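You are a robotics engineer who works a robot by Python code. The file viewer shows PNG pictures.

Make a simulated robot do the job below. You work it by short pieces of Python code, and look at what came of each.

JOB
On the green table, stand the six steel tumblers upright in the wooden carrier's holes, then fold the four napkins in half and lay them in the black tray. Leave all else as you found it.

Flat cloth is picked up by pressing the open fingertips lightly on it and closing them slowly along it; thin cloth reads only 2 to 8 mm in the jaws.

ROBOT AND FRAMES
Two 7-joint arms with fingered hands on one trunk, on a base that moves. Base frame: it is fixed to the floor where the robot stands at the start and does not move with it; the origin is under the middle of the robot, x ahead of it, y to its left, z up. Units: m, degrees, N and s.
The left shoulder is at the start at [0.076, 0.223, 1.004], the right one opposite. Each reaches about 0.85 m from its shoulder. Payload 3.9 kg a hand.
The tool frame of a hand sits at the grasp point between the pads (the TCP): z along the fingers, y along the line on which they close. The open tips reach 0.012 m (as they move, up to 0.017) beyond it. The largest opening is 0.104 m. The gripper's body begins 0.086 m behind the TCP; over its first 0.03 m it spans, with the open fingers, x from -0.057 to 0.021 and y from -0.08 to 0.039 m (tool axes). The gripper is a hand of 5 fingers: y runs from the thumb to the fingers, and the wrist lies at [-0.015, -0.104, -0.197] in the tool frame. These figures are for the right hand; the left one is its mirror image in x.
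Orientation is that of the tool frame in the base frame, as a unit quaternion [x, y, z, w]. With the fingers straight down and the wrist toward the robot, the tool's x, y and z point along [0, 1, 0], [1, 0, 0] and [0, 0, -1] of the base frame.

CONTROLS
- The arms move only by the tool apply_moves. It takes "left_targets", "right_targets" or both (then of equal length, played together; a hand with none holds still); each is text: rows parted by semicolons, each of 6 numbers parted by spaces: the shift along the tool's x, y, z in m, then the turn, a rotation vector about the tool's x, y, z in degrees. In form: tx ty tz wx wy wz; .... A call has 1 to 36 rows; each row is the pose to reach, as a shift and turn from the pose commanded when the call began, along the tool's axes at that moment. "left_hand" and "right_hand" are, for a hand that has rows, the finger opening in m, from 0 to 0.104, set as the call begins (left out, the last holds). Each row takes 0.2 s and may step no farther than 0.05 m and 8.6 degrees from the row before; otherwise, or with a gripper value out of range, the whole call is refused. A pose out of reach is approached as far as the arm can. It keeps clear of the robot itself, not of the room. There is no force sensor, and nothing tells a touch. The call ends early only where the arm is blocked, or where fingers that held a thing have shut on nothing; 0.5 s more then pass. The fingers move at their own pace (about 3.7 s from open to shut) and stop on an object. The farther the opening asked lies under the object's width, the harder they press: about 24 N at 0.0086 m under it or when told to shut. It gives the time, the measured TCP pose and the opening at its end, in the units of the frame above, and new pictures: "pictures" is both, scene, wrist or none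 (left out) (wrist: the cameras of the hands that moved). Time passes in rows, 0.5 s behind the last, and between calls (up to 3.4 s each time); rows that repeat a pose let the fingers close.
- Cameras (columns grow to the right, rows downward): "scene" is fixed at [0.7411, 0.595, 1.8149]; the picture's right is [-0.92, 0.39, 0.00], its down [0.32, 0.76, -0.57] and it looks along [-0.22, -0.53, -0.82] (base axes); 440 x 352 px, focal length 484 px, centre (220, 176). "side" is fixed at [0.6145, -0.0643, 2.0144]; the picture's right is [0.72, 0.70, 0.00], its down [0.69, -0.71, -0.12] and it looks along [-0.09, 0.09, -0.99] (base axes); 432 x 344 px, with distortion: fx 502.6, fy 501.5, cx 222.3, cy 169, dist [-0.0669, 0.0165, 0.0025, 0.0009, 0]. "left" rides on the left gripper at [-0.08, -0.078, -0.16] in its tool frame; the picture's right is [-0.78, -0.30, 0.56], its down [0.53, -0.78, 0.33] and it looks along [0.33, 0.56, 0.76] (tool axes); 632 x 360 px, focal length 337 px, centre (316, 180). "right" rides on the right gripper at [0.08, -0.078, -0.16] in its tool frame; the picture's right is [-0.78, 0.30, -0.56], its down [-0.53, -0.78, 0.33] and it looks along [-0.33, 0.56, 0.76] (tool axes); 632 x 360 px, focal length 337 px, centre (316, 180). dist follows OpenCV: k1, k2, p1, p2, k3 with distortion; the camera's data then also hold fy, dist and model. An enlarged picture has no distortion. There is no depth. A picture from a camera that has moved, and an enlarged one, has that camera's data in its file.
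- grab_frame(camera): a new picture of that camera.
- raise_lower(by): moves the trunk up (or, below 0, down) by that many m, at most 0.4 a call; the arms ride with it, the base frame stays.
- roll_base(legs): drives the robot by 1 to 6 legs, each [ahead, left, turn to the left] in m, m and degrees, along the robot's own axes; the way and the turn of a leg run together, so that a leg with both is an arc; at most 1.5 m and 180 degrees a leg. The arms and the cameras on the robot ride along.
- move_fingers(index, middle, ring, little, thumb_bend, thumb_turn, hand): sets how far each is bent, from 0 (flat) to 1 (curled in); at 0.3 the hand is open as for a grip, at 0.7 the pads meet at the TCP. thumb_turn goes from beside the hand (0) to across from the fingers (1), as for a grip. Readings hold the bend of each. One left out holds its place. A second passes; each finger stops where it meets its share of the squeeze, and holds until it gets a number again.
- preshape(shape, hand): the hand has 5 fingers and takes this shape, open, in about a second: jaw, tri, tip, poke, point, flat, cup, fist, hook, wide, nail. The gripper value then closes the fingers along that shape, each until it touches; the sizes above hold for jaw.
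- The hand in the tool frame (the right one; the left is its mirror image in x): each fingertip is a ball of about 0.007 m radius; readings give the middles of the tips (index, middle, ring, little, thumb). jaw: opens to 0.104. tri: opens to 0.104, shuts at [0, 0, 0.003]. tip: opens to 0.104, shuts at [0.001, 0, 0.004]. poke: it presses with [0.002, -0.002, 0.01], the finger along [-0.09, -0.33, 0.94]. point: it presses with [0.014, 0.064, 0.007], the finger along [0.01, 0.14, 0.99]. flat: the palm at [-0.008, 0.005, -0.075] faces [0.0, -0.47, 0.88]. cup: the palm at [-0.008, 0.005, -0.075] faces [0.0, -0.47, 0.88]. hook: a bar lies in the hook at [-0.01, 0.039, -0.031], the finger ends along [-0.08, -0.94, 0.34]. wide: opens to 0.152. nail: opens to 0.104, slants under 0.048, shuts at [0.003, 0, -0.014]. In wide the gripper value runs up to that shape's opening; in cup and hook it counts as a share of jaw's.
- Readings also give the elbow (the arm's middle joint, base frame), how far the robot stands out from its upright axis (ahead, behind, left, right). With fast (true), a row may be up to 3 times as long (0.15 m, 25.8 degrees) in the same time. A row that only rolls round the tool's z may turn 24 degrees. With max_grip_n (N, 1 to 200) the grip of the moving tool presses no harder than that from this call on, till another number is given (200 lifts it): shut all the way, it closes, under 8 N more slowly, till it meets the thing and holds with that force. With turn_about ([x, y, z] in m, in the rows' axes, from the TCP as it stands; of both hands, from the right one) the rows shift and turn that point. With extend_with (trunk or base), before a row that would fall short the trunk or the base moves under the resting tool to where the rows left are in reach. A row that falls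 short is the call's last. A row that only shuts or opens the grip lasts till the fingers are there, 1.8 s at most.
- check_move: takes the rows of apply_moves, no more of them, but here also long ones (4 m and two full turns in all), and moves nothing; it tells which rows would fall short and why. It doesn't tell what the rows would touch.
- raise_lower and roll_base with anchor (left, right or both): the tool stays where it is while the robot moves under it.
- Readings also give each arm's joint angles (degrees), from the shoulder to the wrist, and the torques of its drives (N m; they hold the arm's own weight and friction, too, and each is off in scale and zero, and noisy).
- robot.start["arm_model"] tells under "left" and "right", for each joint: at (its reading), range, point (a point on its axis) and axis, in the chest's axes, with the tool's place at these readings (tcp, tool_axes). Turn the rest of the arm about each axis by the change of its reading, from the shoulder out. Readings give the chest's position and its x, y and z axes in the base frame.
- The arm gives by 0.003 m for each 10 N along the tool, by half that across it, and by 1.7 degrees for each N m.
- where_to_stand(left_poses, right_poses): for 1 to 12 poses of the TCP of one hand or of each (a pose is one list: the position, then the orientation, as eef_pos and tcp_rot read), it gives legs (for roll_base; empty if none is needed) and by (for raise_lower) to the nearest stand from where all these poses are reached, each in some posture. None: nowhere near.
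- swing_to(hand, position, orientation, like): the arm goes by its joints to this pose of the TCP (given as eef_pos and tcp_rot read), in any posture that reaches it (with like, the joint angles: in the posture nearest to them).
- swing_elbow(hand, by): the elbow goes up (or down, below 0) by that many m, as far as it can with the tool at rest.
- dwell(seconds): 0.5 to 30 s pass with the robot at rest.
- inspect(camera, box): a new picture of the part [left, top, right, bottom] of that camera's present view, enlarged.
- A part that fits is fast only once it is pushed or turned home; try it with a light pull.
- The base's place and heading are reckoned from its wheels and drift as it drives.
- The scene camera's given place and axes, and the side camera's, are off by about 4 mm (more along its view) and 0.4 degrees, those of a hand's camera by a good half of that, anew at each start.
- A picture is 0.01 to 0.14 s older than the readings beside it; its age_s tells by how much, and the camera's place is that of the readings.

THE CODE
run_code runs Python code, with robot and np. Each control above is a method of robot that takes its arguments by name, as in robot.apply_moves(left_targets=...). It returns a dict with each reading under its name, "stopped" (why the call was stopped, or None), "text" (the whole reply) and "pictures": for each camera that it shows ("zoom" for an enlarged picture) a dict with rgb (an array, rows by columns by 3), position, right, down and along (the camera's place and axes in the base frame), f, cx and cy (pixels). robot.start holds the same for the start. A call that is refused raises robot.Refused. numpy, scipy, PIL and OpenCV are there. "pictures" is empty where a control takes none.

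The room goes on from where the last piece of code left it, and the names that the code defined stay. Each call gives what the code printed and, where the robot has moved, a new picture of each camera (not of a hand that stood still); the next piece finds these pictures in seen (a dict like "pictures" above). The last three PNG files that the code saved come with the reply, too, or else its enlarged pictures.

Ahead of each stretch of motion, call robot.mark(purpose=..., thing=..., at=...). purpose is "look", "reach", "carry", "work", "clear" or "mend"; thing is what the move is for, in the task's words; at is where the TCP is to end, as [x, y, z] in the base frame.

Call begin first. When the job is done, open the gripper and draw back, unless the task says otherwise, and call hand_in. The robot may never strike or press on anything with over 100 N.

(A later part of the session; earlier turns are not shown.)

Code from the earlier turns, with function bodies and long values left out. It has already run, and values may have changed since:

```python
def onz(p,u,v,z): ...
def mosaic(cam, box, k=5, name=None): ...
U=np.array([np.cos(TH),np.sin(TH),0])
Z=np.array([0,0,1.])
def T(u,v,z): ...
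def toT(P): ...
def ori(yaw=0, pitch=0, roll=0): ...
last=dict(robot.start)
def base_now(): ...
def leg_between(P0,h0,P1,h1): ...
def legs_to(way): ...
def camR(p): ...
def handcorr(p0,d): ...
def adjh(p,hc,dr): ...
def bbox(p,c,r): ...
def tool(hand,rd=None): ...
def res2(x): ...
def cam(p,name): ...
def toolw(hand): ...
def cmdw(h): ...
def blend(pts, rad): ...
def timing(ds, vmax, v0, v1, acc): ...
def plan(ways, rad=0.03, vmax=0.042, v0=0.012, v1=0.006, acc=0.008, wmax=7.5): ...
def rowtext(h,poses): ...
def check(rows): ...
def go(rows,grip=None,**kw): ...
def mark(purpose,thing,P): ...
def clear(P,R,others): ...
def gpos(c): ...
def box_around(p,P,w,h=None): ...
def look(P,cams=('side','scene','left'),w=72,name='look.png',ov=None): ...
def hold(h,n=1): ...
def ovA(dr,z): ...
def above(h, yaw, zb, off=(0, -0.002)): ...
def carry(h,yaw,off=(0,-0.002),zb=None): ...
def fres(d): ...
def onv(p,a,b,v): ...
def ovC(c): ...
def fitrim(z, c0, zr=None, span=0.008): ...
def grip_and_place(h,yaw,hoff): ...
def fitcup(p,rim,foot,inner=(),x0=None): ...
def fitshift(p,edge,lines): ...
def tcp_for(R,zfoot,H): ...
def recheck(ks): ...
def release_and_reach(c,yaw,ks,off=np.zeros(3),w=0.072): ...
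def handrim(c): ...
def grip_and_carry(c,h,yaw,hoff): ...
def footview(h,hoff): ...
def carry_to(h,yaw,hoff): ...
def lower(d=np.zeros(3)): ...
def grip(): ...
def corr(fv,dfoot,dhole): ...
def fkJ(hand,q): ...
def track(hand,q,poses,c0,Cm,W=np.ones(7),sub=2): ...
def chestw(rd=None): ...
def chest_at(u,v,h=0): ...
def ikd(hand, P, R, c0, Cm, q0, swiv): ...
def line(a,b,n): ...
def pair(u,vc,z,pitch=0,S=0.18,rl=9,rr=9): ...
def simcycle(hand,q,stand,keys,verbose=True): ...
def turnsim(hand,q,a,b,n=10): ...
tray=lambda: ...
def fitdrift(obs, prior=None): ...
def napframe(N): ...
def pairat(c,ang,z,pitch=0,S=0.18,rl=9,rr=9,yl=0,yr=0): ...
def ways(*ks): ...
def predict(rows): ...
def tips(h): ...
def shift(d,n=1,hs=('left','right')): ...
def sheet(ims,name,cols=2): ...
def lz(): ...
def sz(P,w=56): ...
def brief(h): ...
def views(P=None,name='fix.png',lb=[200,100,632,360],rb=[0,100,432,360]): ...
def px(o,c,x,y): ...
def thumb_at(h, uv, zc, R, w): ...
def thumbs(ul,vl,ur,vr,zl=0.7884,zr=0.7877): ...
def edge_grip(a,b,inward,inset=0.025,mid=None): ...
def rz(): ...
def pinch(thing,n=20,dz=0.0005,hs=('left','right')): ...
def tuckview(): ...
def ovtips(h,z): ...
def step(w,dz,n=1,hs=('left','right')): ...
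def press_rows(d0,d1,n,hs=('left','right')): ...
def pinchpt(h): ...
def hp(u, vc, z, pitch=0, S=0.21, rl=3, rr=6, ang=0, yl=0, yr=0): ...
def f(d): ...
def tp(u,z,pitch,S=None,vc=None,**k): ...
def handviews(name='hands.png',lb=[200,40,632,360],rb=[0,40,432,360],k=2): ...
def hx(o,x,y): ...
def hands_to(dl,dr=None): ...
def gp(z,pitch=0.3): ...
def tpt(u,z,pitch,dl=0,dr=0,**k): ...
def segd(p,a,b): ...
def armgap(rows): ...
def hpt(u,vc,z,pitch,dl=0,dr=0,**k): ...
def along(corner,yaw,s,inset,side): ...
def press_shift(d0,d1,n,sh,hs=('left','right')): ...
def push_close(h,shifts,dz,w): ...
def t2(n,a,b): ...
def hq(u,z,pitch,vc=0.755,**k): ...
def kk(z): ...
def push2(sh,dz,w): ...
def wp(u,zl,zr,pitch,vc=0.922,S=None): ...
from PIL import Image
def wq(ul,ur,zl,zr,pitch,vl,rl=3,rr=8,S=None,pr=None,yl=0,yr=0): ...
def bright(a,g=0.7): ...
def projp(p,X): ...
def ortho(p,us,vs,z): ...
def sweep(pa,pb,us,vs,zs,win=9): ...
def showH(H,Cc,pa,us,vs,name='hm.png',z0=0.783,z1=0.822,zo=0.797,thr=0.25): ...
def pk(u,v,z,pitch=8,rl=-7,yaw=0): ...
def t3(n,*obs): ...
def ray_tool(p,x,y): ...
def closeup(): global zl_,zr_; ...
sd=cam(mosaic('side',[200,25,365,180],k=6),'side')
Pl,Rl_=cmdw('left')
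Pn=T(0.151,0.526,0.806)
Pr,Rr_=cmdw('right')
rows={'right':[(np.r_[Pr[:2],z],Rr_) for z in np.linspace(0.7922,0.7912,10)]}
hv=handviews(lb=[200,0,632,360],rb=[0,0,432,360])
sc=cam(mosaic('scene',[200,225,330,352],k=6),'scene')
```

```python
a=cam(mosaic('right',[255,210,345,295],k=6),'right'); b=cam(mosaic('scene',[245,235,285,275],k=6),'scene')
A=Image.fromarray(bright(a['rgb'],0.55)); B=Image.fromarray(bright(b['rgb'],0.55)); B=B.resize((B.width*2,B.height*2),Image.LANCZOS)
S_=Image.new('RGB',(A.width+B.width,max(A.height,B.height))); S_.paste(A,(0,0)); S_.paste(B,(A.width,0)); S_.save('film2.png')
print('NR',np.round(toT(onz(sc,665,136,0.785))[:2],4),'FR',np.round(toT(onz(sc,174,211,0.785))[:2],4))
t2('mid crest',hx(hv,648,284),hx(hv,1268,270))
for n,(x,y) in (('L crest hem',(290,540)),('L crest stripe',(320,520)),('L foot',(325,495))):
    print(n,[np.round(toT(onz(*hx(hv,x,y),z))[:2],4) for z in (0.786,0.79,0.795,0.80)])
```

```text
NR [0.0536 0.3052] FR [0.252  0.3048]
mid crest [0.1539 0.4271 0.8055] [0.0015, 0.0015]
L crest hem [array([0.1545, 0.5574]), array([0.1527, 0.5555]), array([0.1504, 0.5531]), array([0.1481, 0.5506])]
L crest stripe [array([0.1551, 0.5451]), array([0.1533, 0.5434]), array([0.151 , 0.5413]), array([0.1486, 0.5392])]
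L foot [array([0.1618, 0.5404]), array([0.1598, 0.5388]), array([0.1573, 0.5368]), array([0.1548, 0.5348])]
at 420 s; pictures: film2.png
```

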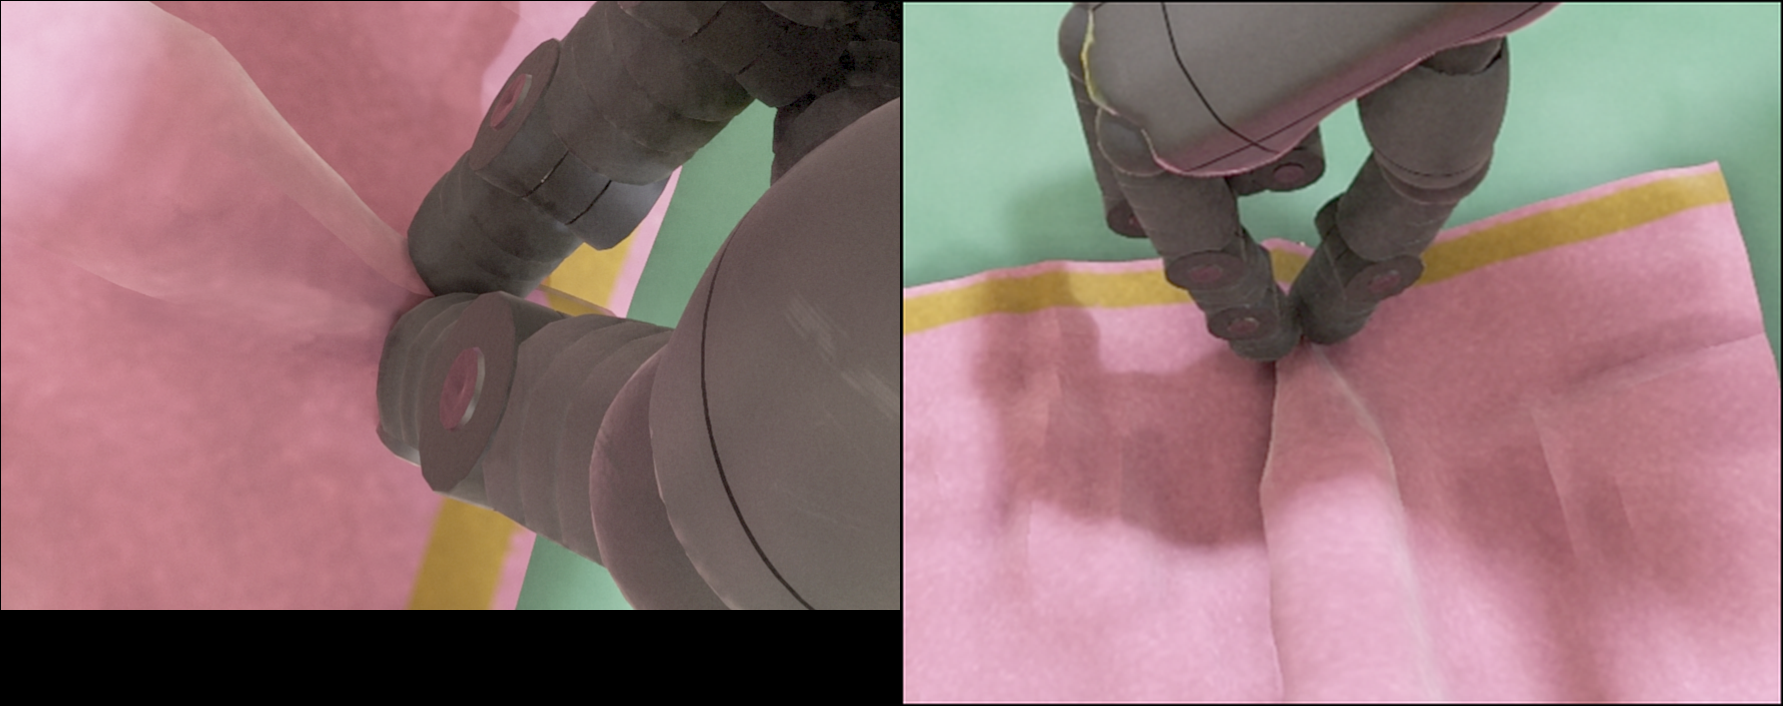

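```python
Pr,Rr_=cmdw('right'); Rn=ori(-1.8,0.3,12); Pn=T(0.145,0.338,0.812)
rows={'right':[(Pr+0.005*Z,Rr_),(Pr+0.012*Z,Rr_)]+line((Pr+0.016*Z,Rr_),(Pn,Rn),5)}
c=check(rows); assert c.startswith('every')
mark('mend','pink napkin',Pn)
r=go(rows,{'right':0.046})
print(np.round(tips('left')[[0,4]],4)); print(np.round(tips('right')[[0,4]],4))
hv=handviews(lb=[200,0,632,360],rb=[0,0,432,360])
sc=cam(mosaic('scene',[200,225,330,352],k=6),'scene'); Image.fromarray(sc['rgb']).save('sc.png')
sd=cam(mosaic('side',[200,25,365,180],k=6),'side'); Image.fromarray(sd['rgb']).save('sd.png')
```

```text
right 7 rows; at [0.145  0.338  0.8114] off [ 0.   0.  -0.6] deg 0.37 w 0.0458 q [81.9, 97.8, -107.8, 120.3, -131.6, 29.4, -120.8] elbow [-0.198  0.156  1.14 ]
["right joints allow a turn about the tool's z of: [330.0, 0.0]"]
[[0.1852 0.5245 0.8033]
 [0.1137 0.5285 0.8033]]
[[0.1749 0.338  0.8071]
 [0.1144 0.3397 0.8085]]
at 422 s; pictures: scene, right, side, hands.png, sc.png, sd.png
```

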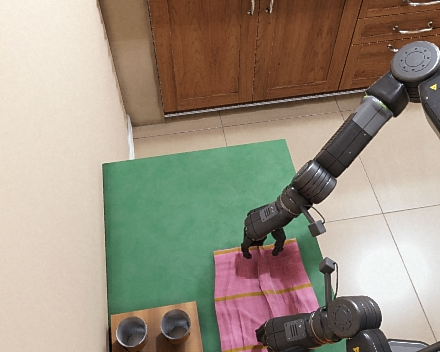

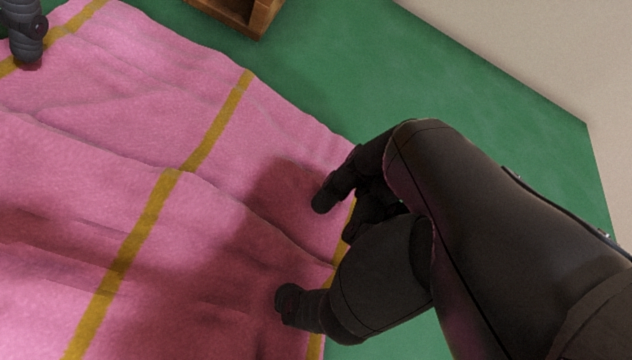

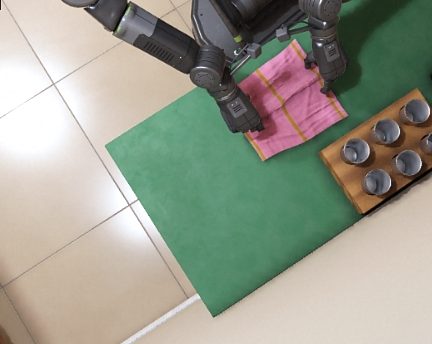

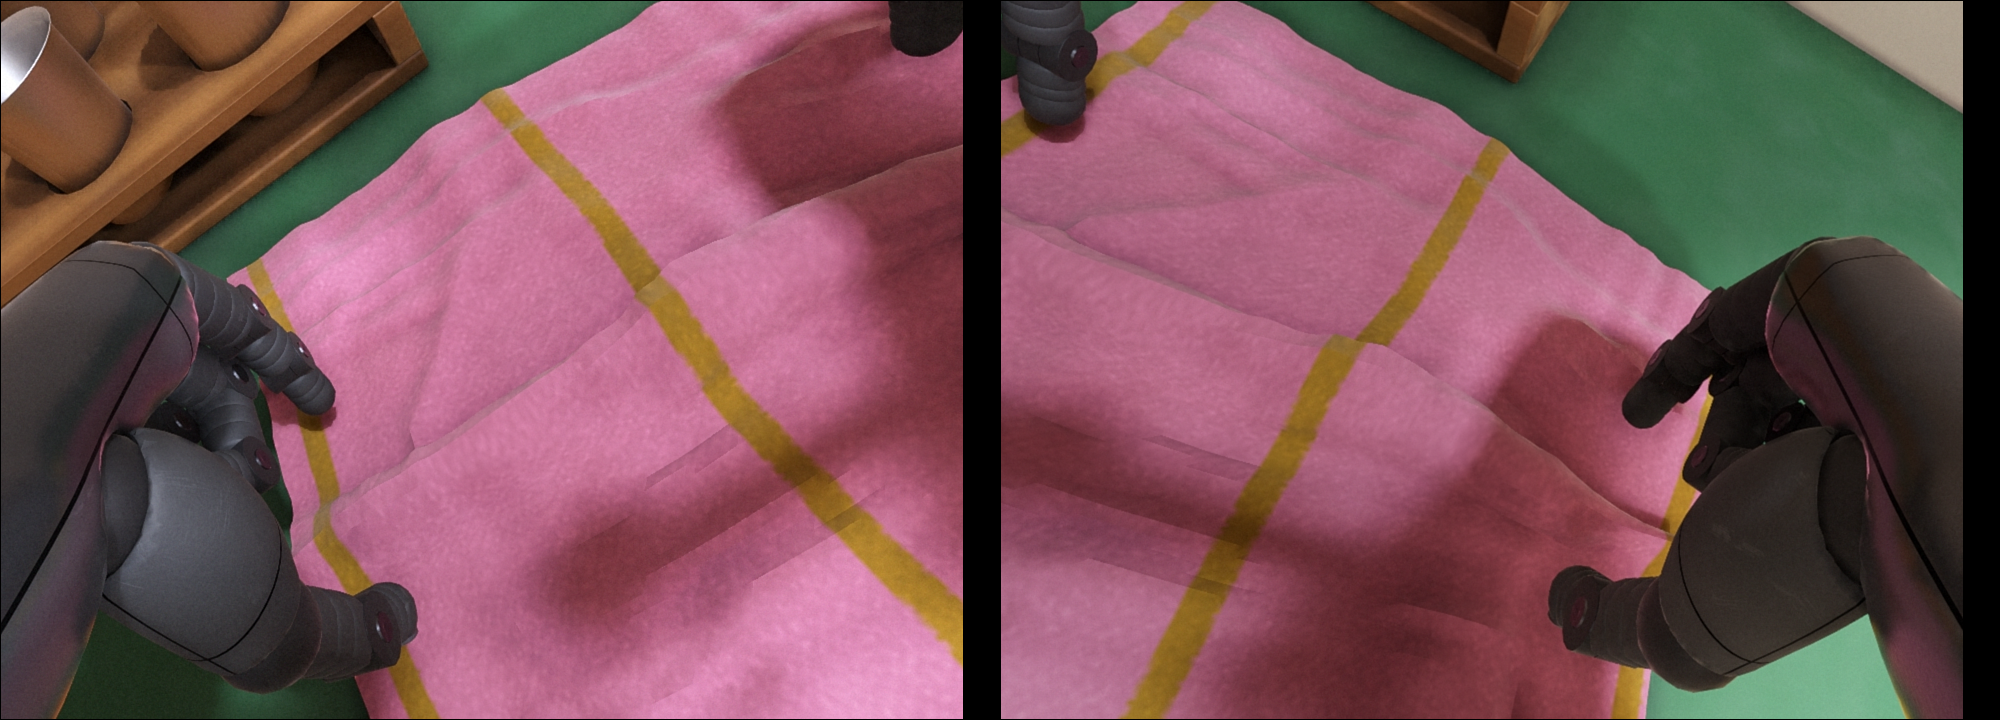

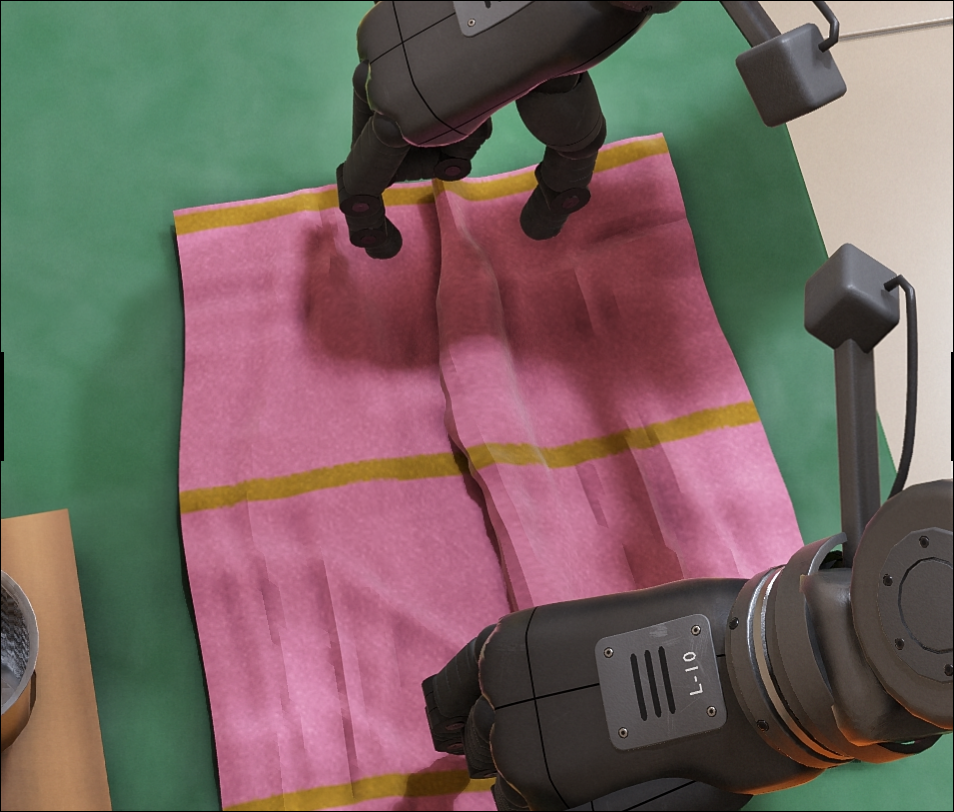

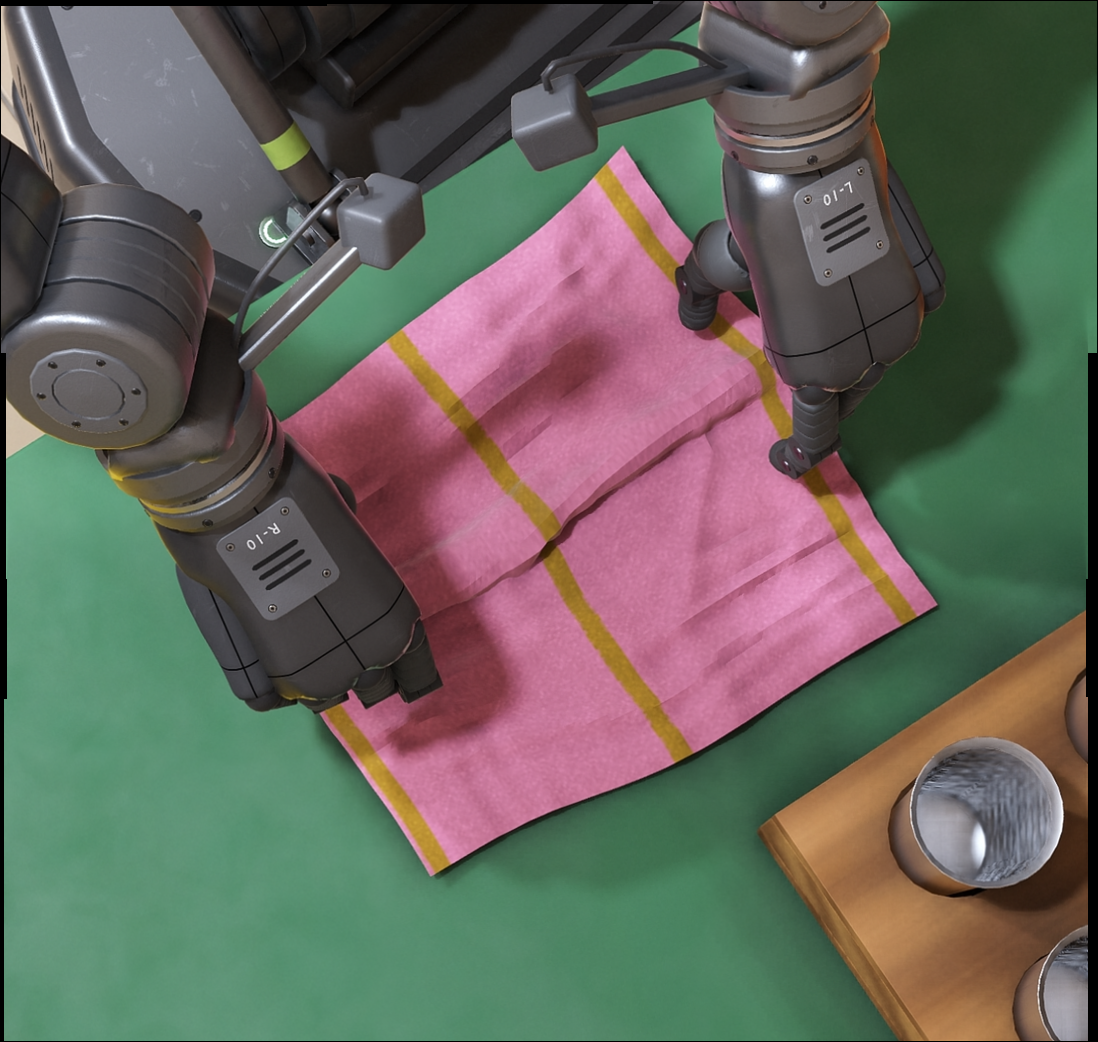

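```python
def curve_z(pa,la,pb,lb,zs=np.arange(0.783,0.82,0.0005)):
    out=[]
    for (x,y) in la:
        best=None
        for z in zs:
            A=toT(onz(pa,x,y,z)); Bs=np.array([toT(onz(pb,*q,z)) for q in lb]); o=np.argsort(Bs[:,1])
            if not (Bs[:,1].min()-0.005<=A[1]<=Bs[:,1].max()+0.005): continue
            e=abs(np.interp(A[1],Bs[o,1],Bs[o,0])-A[0])
            if best is None or e<best[0]: best=(e,A)
        if best: print(np.round(best[1],4),round(best[0],4))
scl=[(433,182),(441,240),(438,290),(441,360),(449,420),(468,465),(490,500),(505,570)]
sdl=[(430,615),(500,578),(545,555),(580,510),(650,458),(710,420),(765,385)]
rc=[(670,537),(610,505),(560,465),(485,405),(385,345),(340,336),(200,285),(65,230)]
lc=[(963,143),(900,160),(830,195),(740,230),(665,268),(635,300),(540,375),(415,452),(340,500),(315,520)]
print('right/scene'); curve_z(hv['right'],rc,sc,scl)
print('left/side'); curve_z(hv['left'],lc,sd,sdl)
for n,p,q in (('NR',sc,(662,133)),('FR',sc,(174,211)),('NL',sd,(624,146)),('FL',sd,(937,606)),('FRs',sd,(431,877)),('near mid',sd,(396,337)),('far mid',sd,(684,757))): print(n,np.round(toT(onz(p,*q,0.785))[:2],4))
print('near foot scene',[np.round(toT(onz(sc,*q,0.784))[:2],3) for q in ((462,205),(490,260),(505,340),(540,455))])
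print('far foot left',[np.round(toT(onz(sd,*q,0.784))[:2],3) for q in ((590,510),(660,462),(715,428),(770,398))],'near foot',[np.round(toT(onz(sd,*q,0.784))[:2],3) for q in ((513,490),(620,425),(700,380),(750,352))])
```

```text
right/scene
[0.1478 0.3115 0.783 ] 0.0012
[0.1496 0.3341 0.783 ] 0.0014
[0.1553 0.354  0.783 ] 0.0011
[0.1619 0.3838 0.787 ] 0.0001
[0.1635 0.4182 0.793 ] 0.0001
[0.1608 0.4307 0.7915] 0.0002
[0.1569 0.4693 0.7925] 0.0001
left/side
[0.143  0.3586 0.809 ] 0.0192
[0.1539 0.3612 0.7955] 0.0064
[0.1595 0.3738 0.7875] 0.0001
[0.1623 0.3972 0.792 ] 0.0
[0.1644 0.4178 0.792 ] 0.0002
[0.1621 0.4289 0.7895] 0.0
[0.1554 0.4625 0.7935] 0.0001
[0.1545 0.505  0.7945] 0.0
[0.1545 0.5334 0.793 ] 0.0001
[0.154  0.5444 0.791 ] 0.0001
NR [0.0544 0.3037]
FR [0.252  0.3048]
NL [0.0322 0.5528]
FL [0.2724 0.5502]
FRs [0.2521 0.3066]
near mid [0.0496 0.4232]
far mid [0.2677 0.424 ]
near foot scene [array([0.14 , 0.321]), array([0.134, 0.346]), array([0.136, 0.379]), array([0.133, 0.426])]
far foot left [array([0.158, 0.451]), array([0.157, 0.487]), array([0.157, 0.515]), array([0.159, 0.543])] near foot [array([0.133, 0.428]), array([0.134, 0.482]), array([0.136, 0.522]), array([0.138, 0.547])]
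at 422 s; pictures: none, as the robot has not moved
```

```python
Rl=ori(-2.0,0.3,-10); Rr=ori(-1.8,0.3,12)
Pl0,Rl0=cmdw('left')
rows={'left':[(T(0.147,0.517,0.806),ori(-2.5,0.3,-8)),(T(0.1415,0.508,0.804),Rl),(T(0.140,0.506,0.798),Rl),(T(0.140,0.506,0.7935),Rl),(T(0.140,0.506,0.7915),Rl)],
      'right':line(cmdw('right'),(T(0.143,0.328,0.813),Rr),5)}
c=check(rows); print(c[:100]); predict(rows); assert c.startswith('every')
mark('reach','pink napkin',rows['left'][-1][0])
r=go(rows,{'left':0.044})
print(np.round(tips('left')[[0,4]],4))
tuckview()
```

```text
every row is in reach
left 5 rows, margin J2 8 elbow end [-0.01  0.86  0.97] elbow vmax 0.863 wrist vmax 0.564
right 5 rows, margin J4 24 elbow end [-0.2   0.15  1.14] elbow vmax 0.152 wrist vmax 0.284
cameras apart 0.075
left 5 rows; at [0.1387 0.5059 0.7926] off [-1.3  0.2  1.1] deg 0.19 w 0.0437 q [60.9, -14.5, -88.0, 80.8, 20.4, -81.5, 87.8] elbow [-0.008  0.862  0.971]
right 5 rows; at [0.1431 0.3278 0.8122] off [ 0.  -0.2 -0.8] deg 0.37 w 0.0458 q [81.1, 99.0, -107.0, 119.4, -128.7, 28.2, -124.3] elbow [-0.205  0.155  1.142]
["left joints allow a turn about the tool's z of: [70.0, -10.0]", "right joints allow a turn about the tool's z of: [330.0, 0.0]"]
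[[0.1673 0.5044 0.7884]
 [0.1102 0.5065 0.7895]]
at 423 s; pictures: scene, right, left, side, film.png
```

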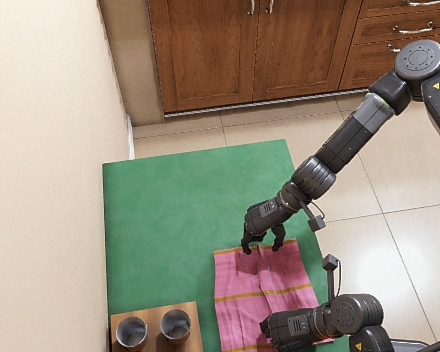

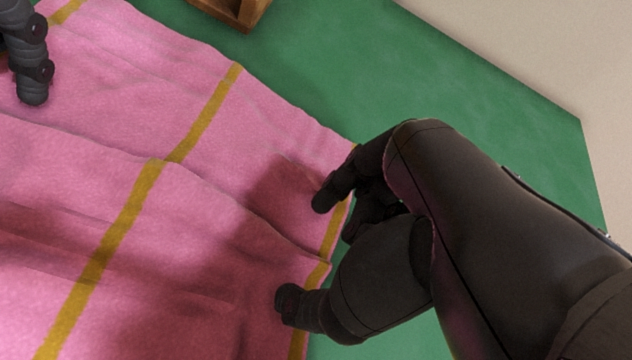

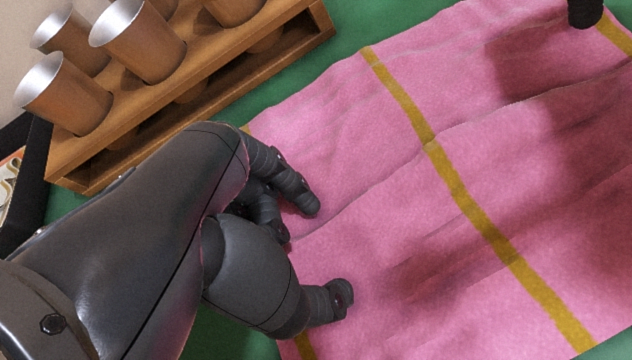

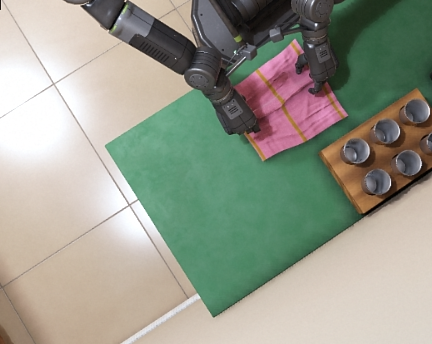

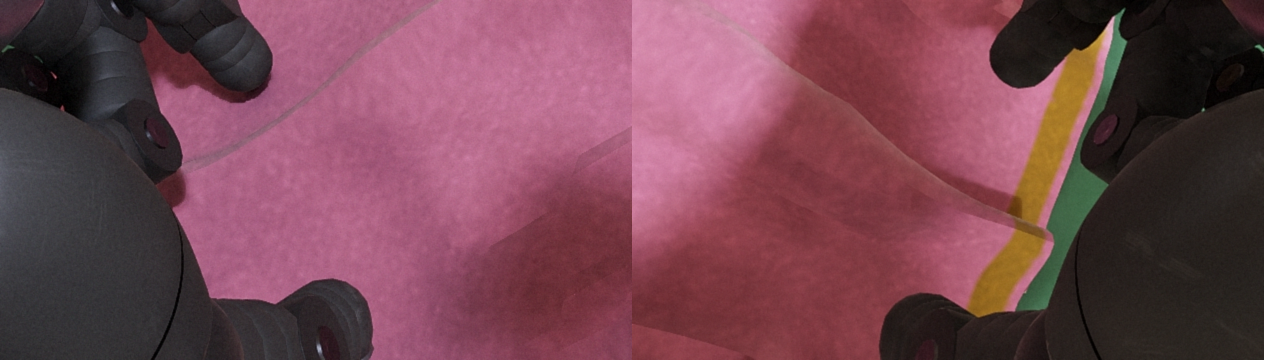

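```python
Pl0,Rl0=cmdw('left')
sh=[0.001,0.0025,0.004,0.0055,0.007,0.008,0.0085,0.0085,0.0085,0.0085,0.0085,0.0085]
zz=np.linspace(0.7911,0.7903,len(sh))
rows={'left':[(np.r_[(Pl0+s*U)[:2],z],Rl0) for s,z in zip(sh,zz)]}
mark('work','pink napkin',rows['left'][-1][0])
r=go(rows,{'left':0.0})
print(np.round(tips('left')[[0,4]],4))
a=cam(mosaic('left',[280,200,380,300],k=6),'left'); b=cam(mosaic('right',[0,40,120,160],k=6),'right')
A=Image.fromarray(bright(a['rgb'],0.7)); B=Image.fromarray(bright(b['rgb'],0.7))
S_=Image.new('RGB',(A.width+B.width,max(A.height,B.height))); S_.paste(A,(0,0)); S_.paste(B,(A.width,0)); S_.save('film2.png')
sd=cam(mosaic('side',[200,25,365,180],k=6),'side'); Image.fromarray(sd['rgb']).save('sd.png')
```

```text
left 12 rows; at [0.1473 0.5062 0.7921] off [-1.1  0.5  1.8] deg 0.19 w 0.0035 q [61.1, -14.7, -87.4, 79.1, 20.7, -80.3, 86.8] elbow [-0.007  0.861  0.973]
["left joints allow a turn about the tool's z of: [70.0, -10.0]"]
[[0.1483 0.5037 0.7899]
 [0.1333 0.5053 0.7891]]
at 426 s; pictures: scene, left, side, film2.png, sd.png
```

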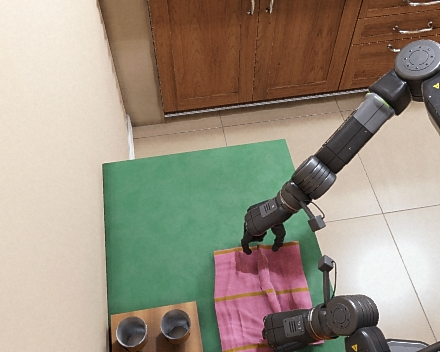

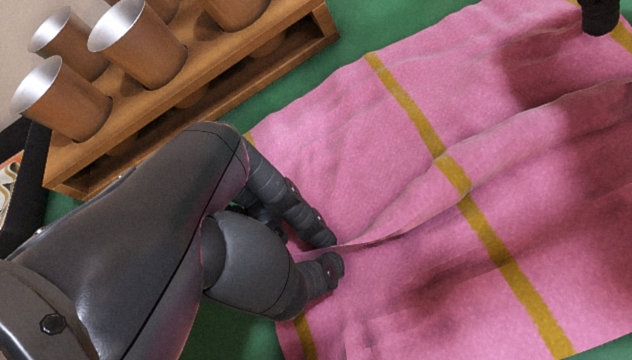

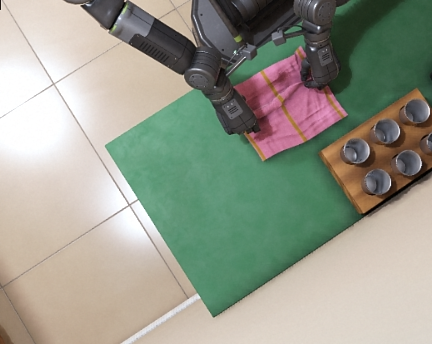

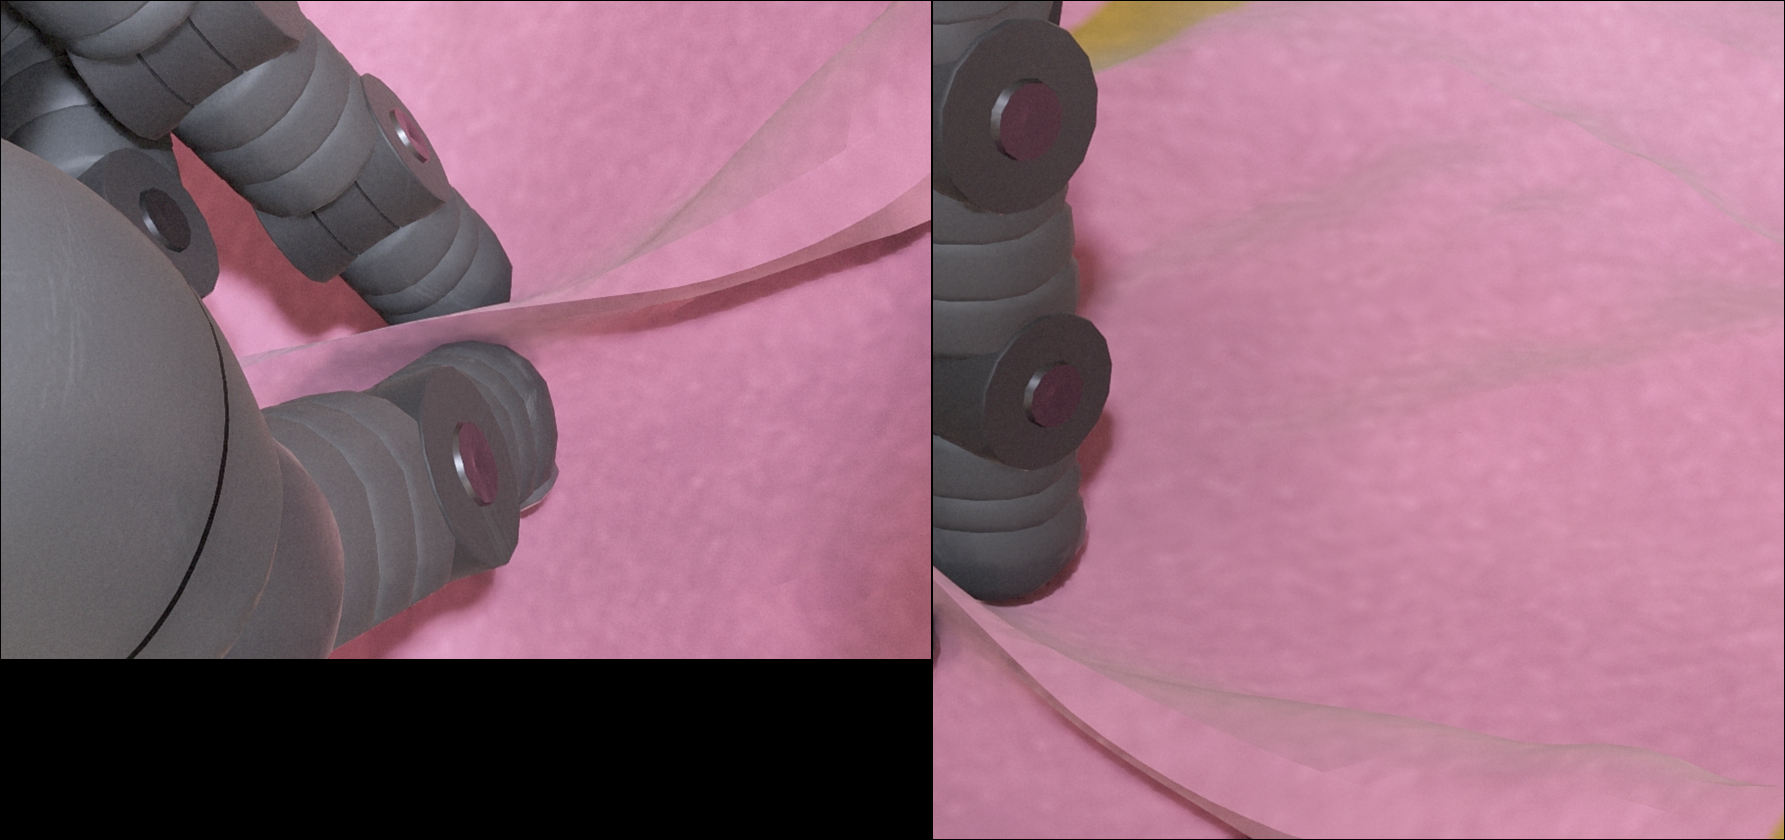

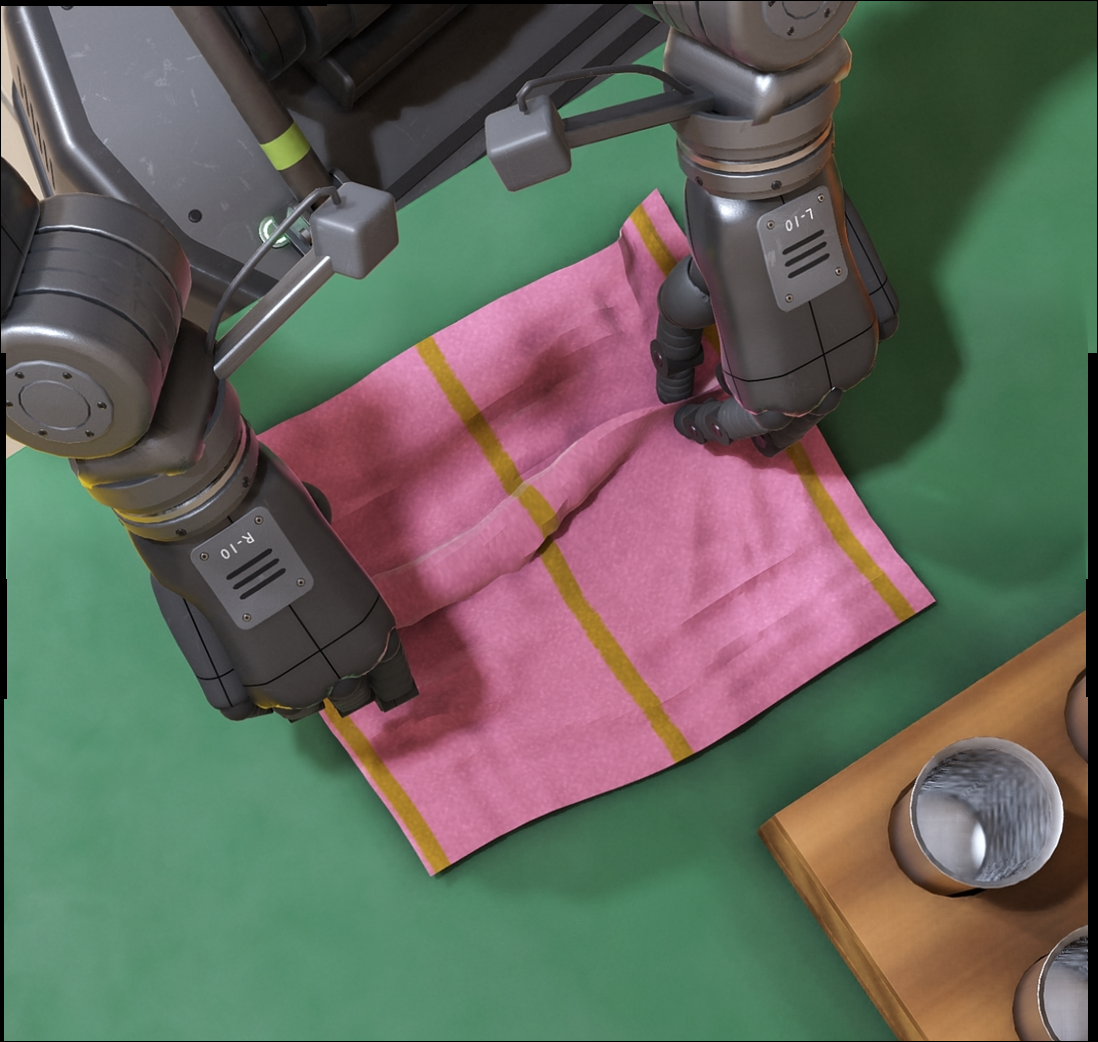

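```python
hv=handviews(lb=[200,0,632,360],rb=[0,0,432,360])
sc=cam(mosaic('scene',[200,225,330,352],k=6),'scene'); Image.fromarray(sc['rgb']).save('sc.png')
for n,p,q in (('NL',sd,(655,190)),('N at v.51',sd,(585,258)),('FL',sd,(935,601)),('F at .51',sd,(862,645)),('FRs',sd,(434,877)),('near mid',sd,(424,341)),('far mid',sd,(684,757))): print(n,np.round(toT(onz(p,*q,0.785))[:2],4))
```

```text
NL [0.0559 0.5529]
N at v.51 [0.0646 0.5107]
FL [0.2702 0.5507]
F at .51 [0.269 0.514]
FRs [0.2528 0.3077]
near mid [0.0576 0.4323]
far mid [0.2677 0.424 ]
at 426 s; pictures: hands.png, sc.png
```

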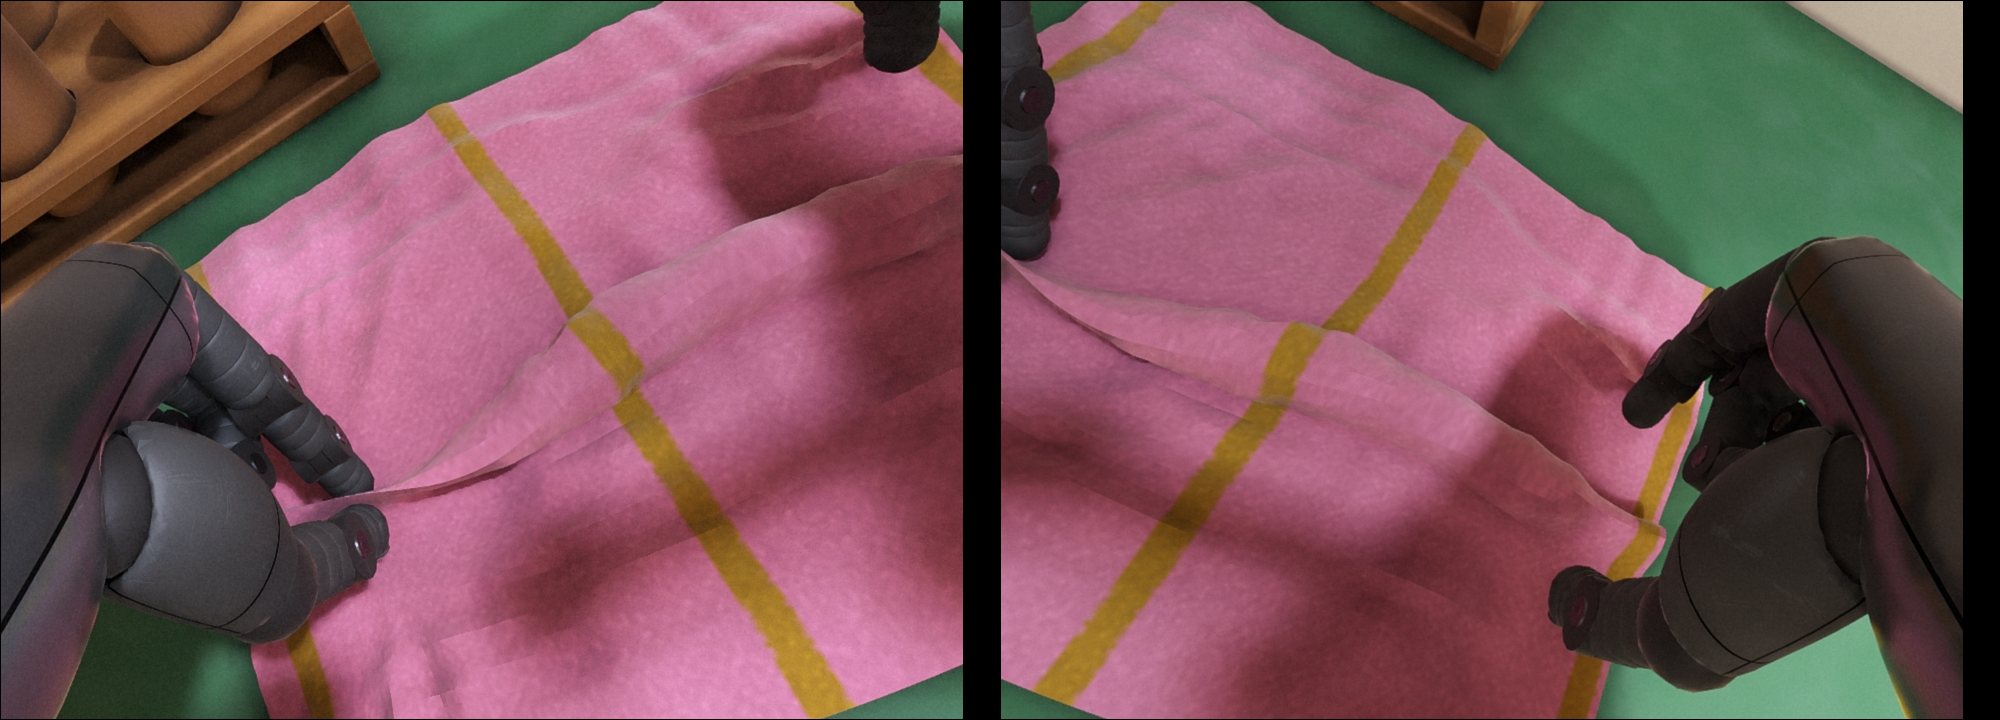

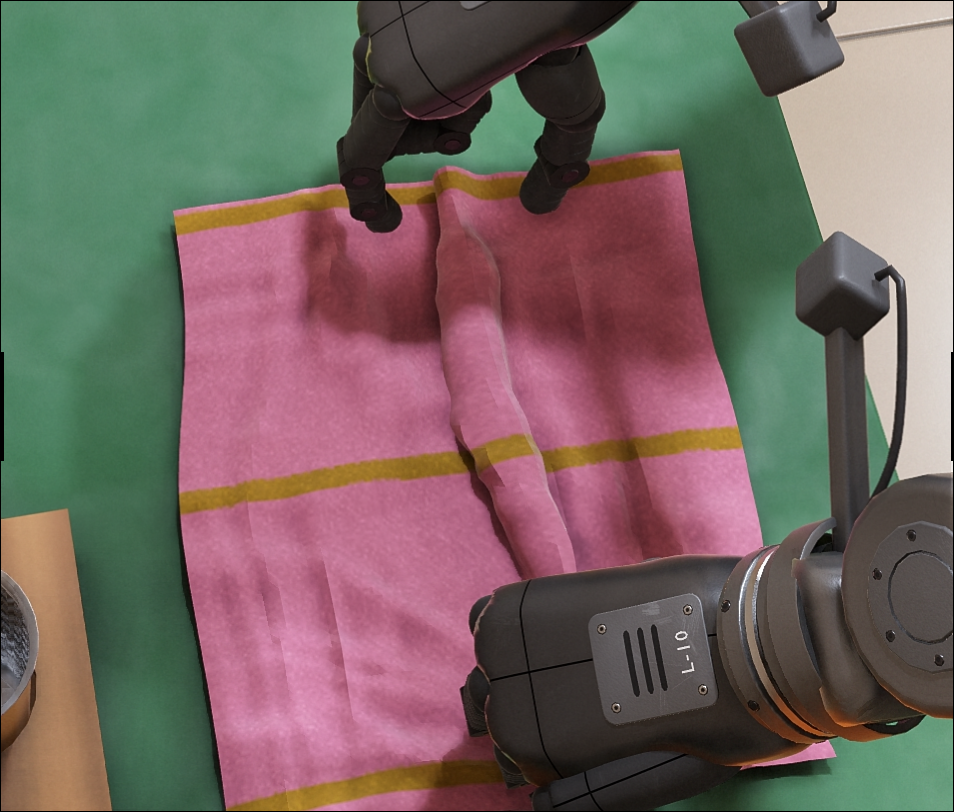

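```python
Rr=ori(-1.0,0.3,14)
rows={'right':[(T(0.1415,0.331,0.810),ori(-1.4,0.3,13)),(T(0.140,0.333,0.804),Rr),(T(0.140,0.333,0.798),Rr),(T(0.140,0.333,0.7945),Rr),(T(0.140,0.333,0.7922),Rr)]}
c=check(rows); print(c[:100]); predict({'right':rows['right'],'left':[cmdw('left')]*5}); assert c.startswith('every')
mark('reach','pink napkin',rows['right'][-1][0])
r=go(rows,{'right':0.038})
print(np.round(tips('right')[[0,4]],4))
tuckview()
```

```text
every row is in reach
right 5 rows, margin J4 25 elbow end [-0.2   0.15  1.14] elbow vmax 0.152 wrist vmax 0.275
left 5 rows, margin J2 8 elbow end [-0.01  0.86  0.97] elbow vmax 0.857 wrist vmax 0.559
cameras apart 0.081
right 5 rows; at [0.1403 0.3327 0.7926] off [ 0.2 -0.4  0.4] deg 0.35 w 0.0381 q [79.6, 97.3, -109.6, 117.3, -131.4, 23.4, -121.6] elbow [-0.196  0.155  1.14 ]
["right joints allow a turn about the tool's z of: [330.0, 0.0]"]
[[0.1661 0.3323 0.7896]
 [0.1132 0.3341 0.7896]]
at 428 s; pictures: scene, right, side, film.png
```

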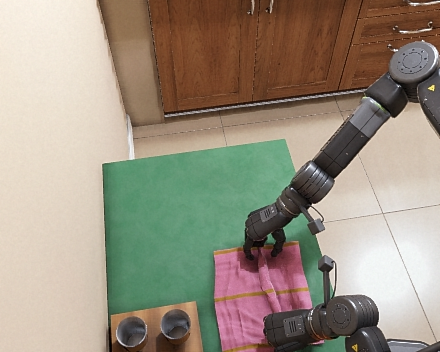

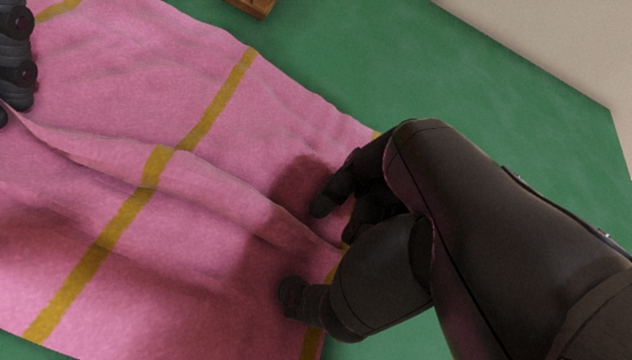

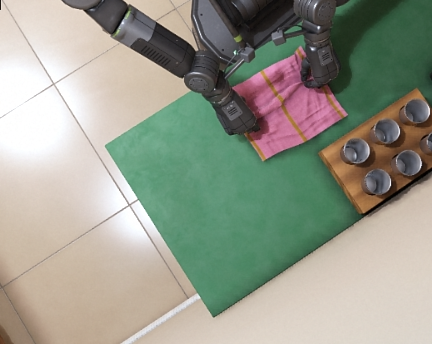

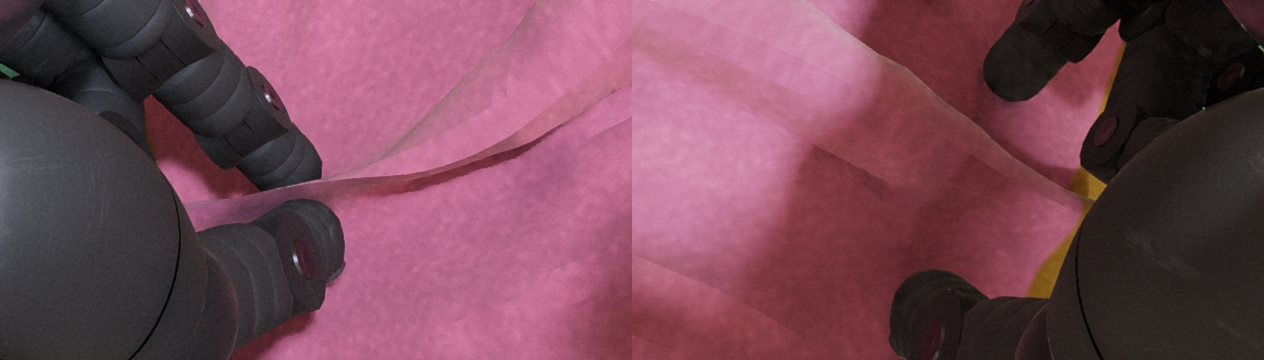

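```python
P0,R0=cmdw('right')
sh=[-0.002,-0.004,-0.0055,-0.005,-0.0035,-0.002,-0.0005,0.0005,0.001,0.001,0.001,0.001]
zz=np.linspace(0.7914,0.7906,len(sh))
rows={'right':[(np.r_[(P0+s*U)[:2],z],R0) for s,z in zip(sh,zz)]}
mark('work','pink napkin',rows['right'][-1][0])
r=go(rows,{'right':0.0})
print(np.round(tips('right')[[0,4]],4))
a=cam(mosaic('right',[245,200,345,300],k=6),'right'); b=cam(mosaic('scene',[245,235,285,275],k=6),'scene')
A=Image.fromarray(bright(a['rgb'],0.55)); B=Image.fromarray(bright(b['rgb'],0.55)); B=B.resize((B.width*2,B.height*2),Image.LANCZOS)
S_=Image.new('RGB',(A.width+B.width,max(A.height,B.height))); S_.paste(A,(0,0)); S_.paste(B,(A.width,0)); S_.save('film2.png')
sc=cam(mosaic('scene',[200,225,330,352],k=6),'scene'); Image.fromarray(sc['rgb']).save('sc.png')
```

```text
right 12 rows; at [0.1393 0.3337 0.7931] off [-1.5  1.1  2.5] deg 0.21 w 0.0 q [79.3, 97.2, -109.2, 117.3, -131.0, 23.5, -121.8] elbow [-0.195  0.156  1.14 ]
["right joints allow a turn about the tool's z of: [330.0, 0.0]"]
[[0.1399 0.3374 0.7908]
 [0.1251 0.3344 0.789 ]]
at 431 s; pictures: scene, right, side, film2.png, sc.png
```

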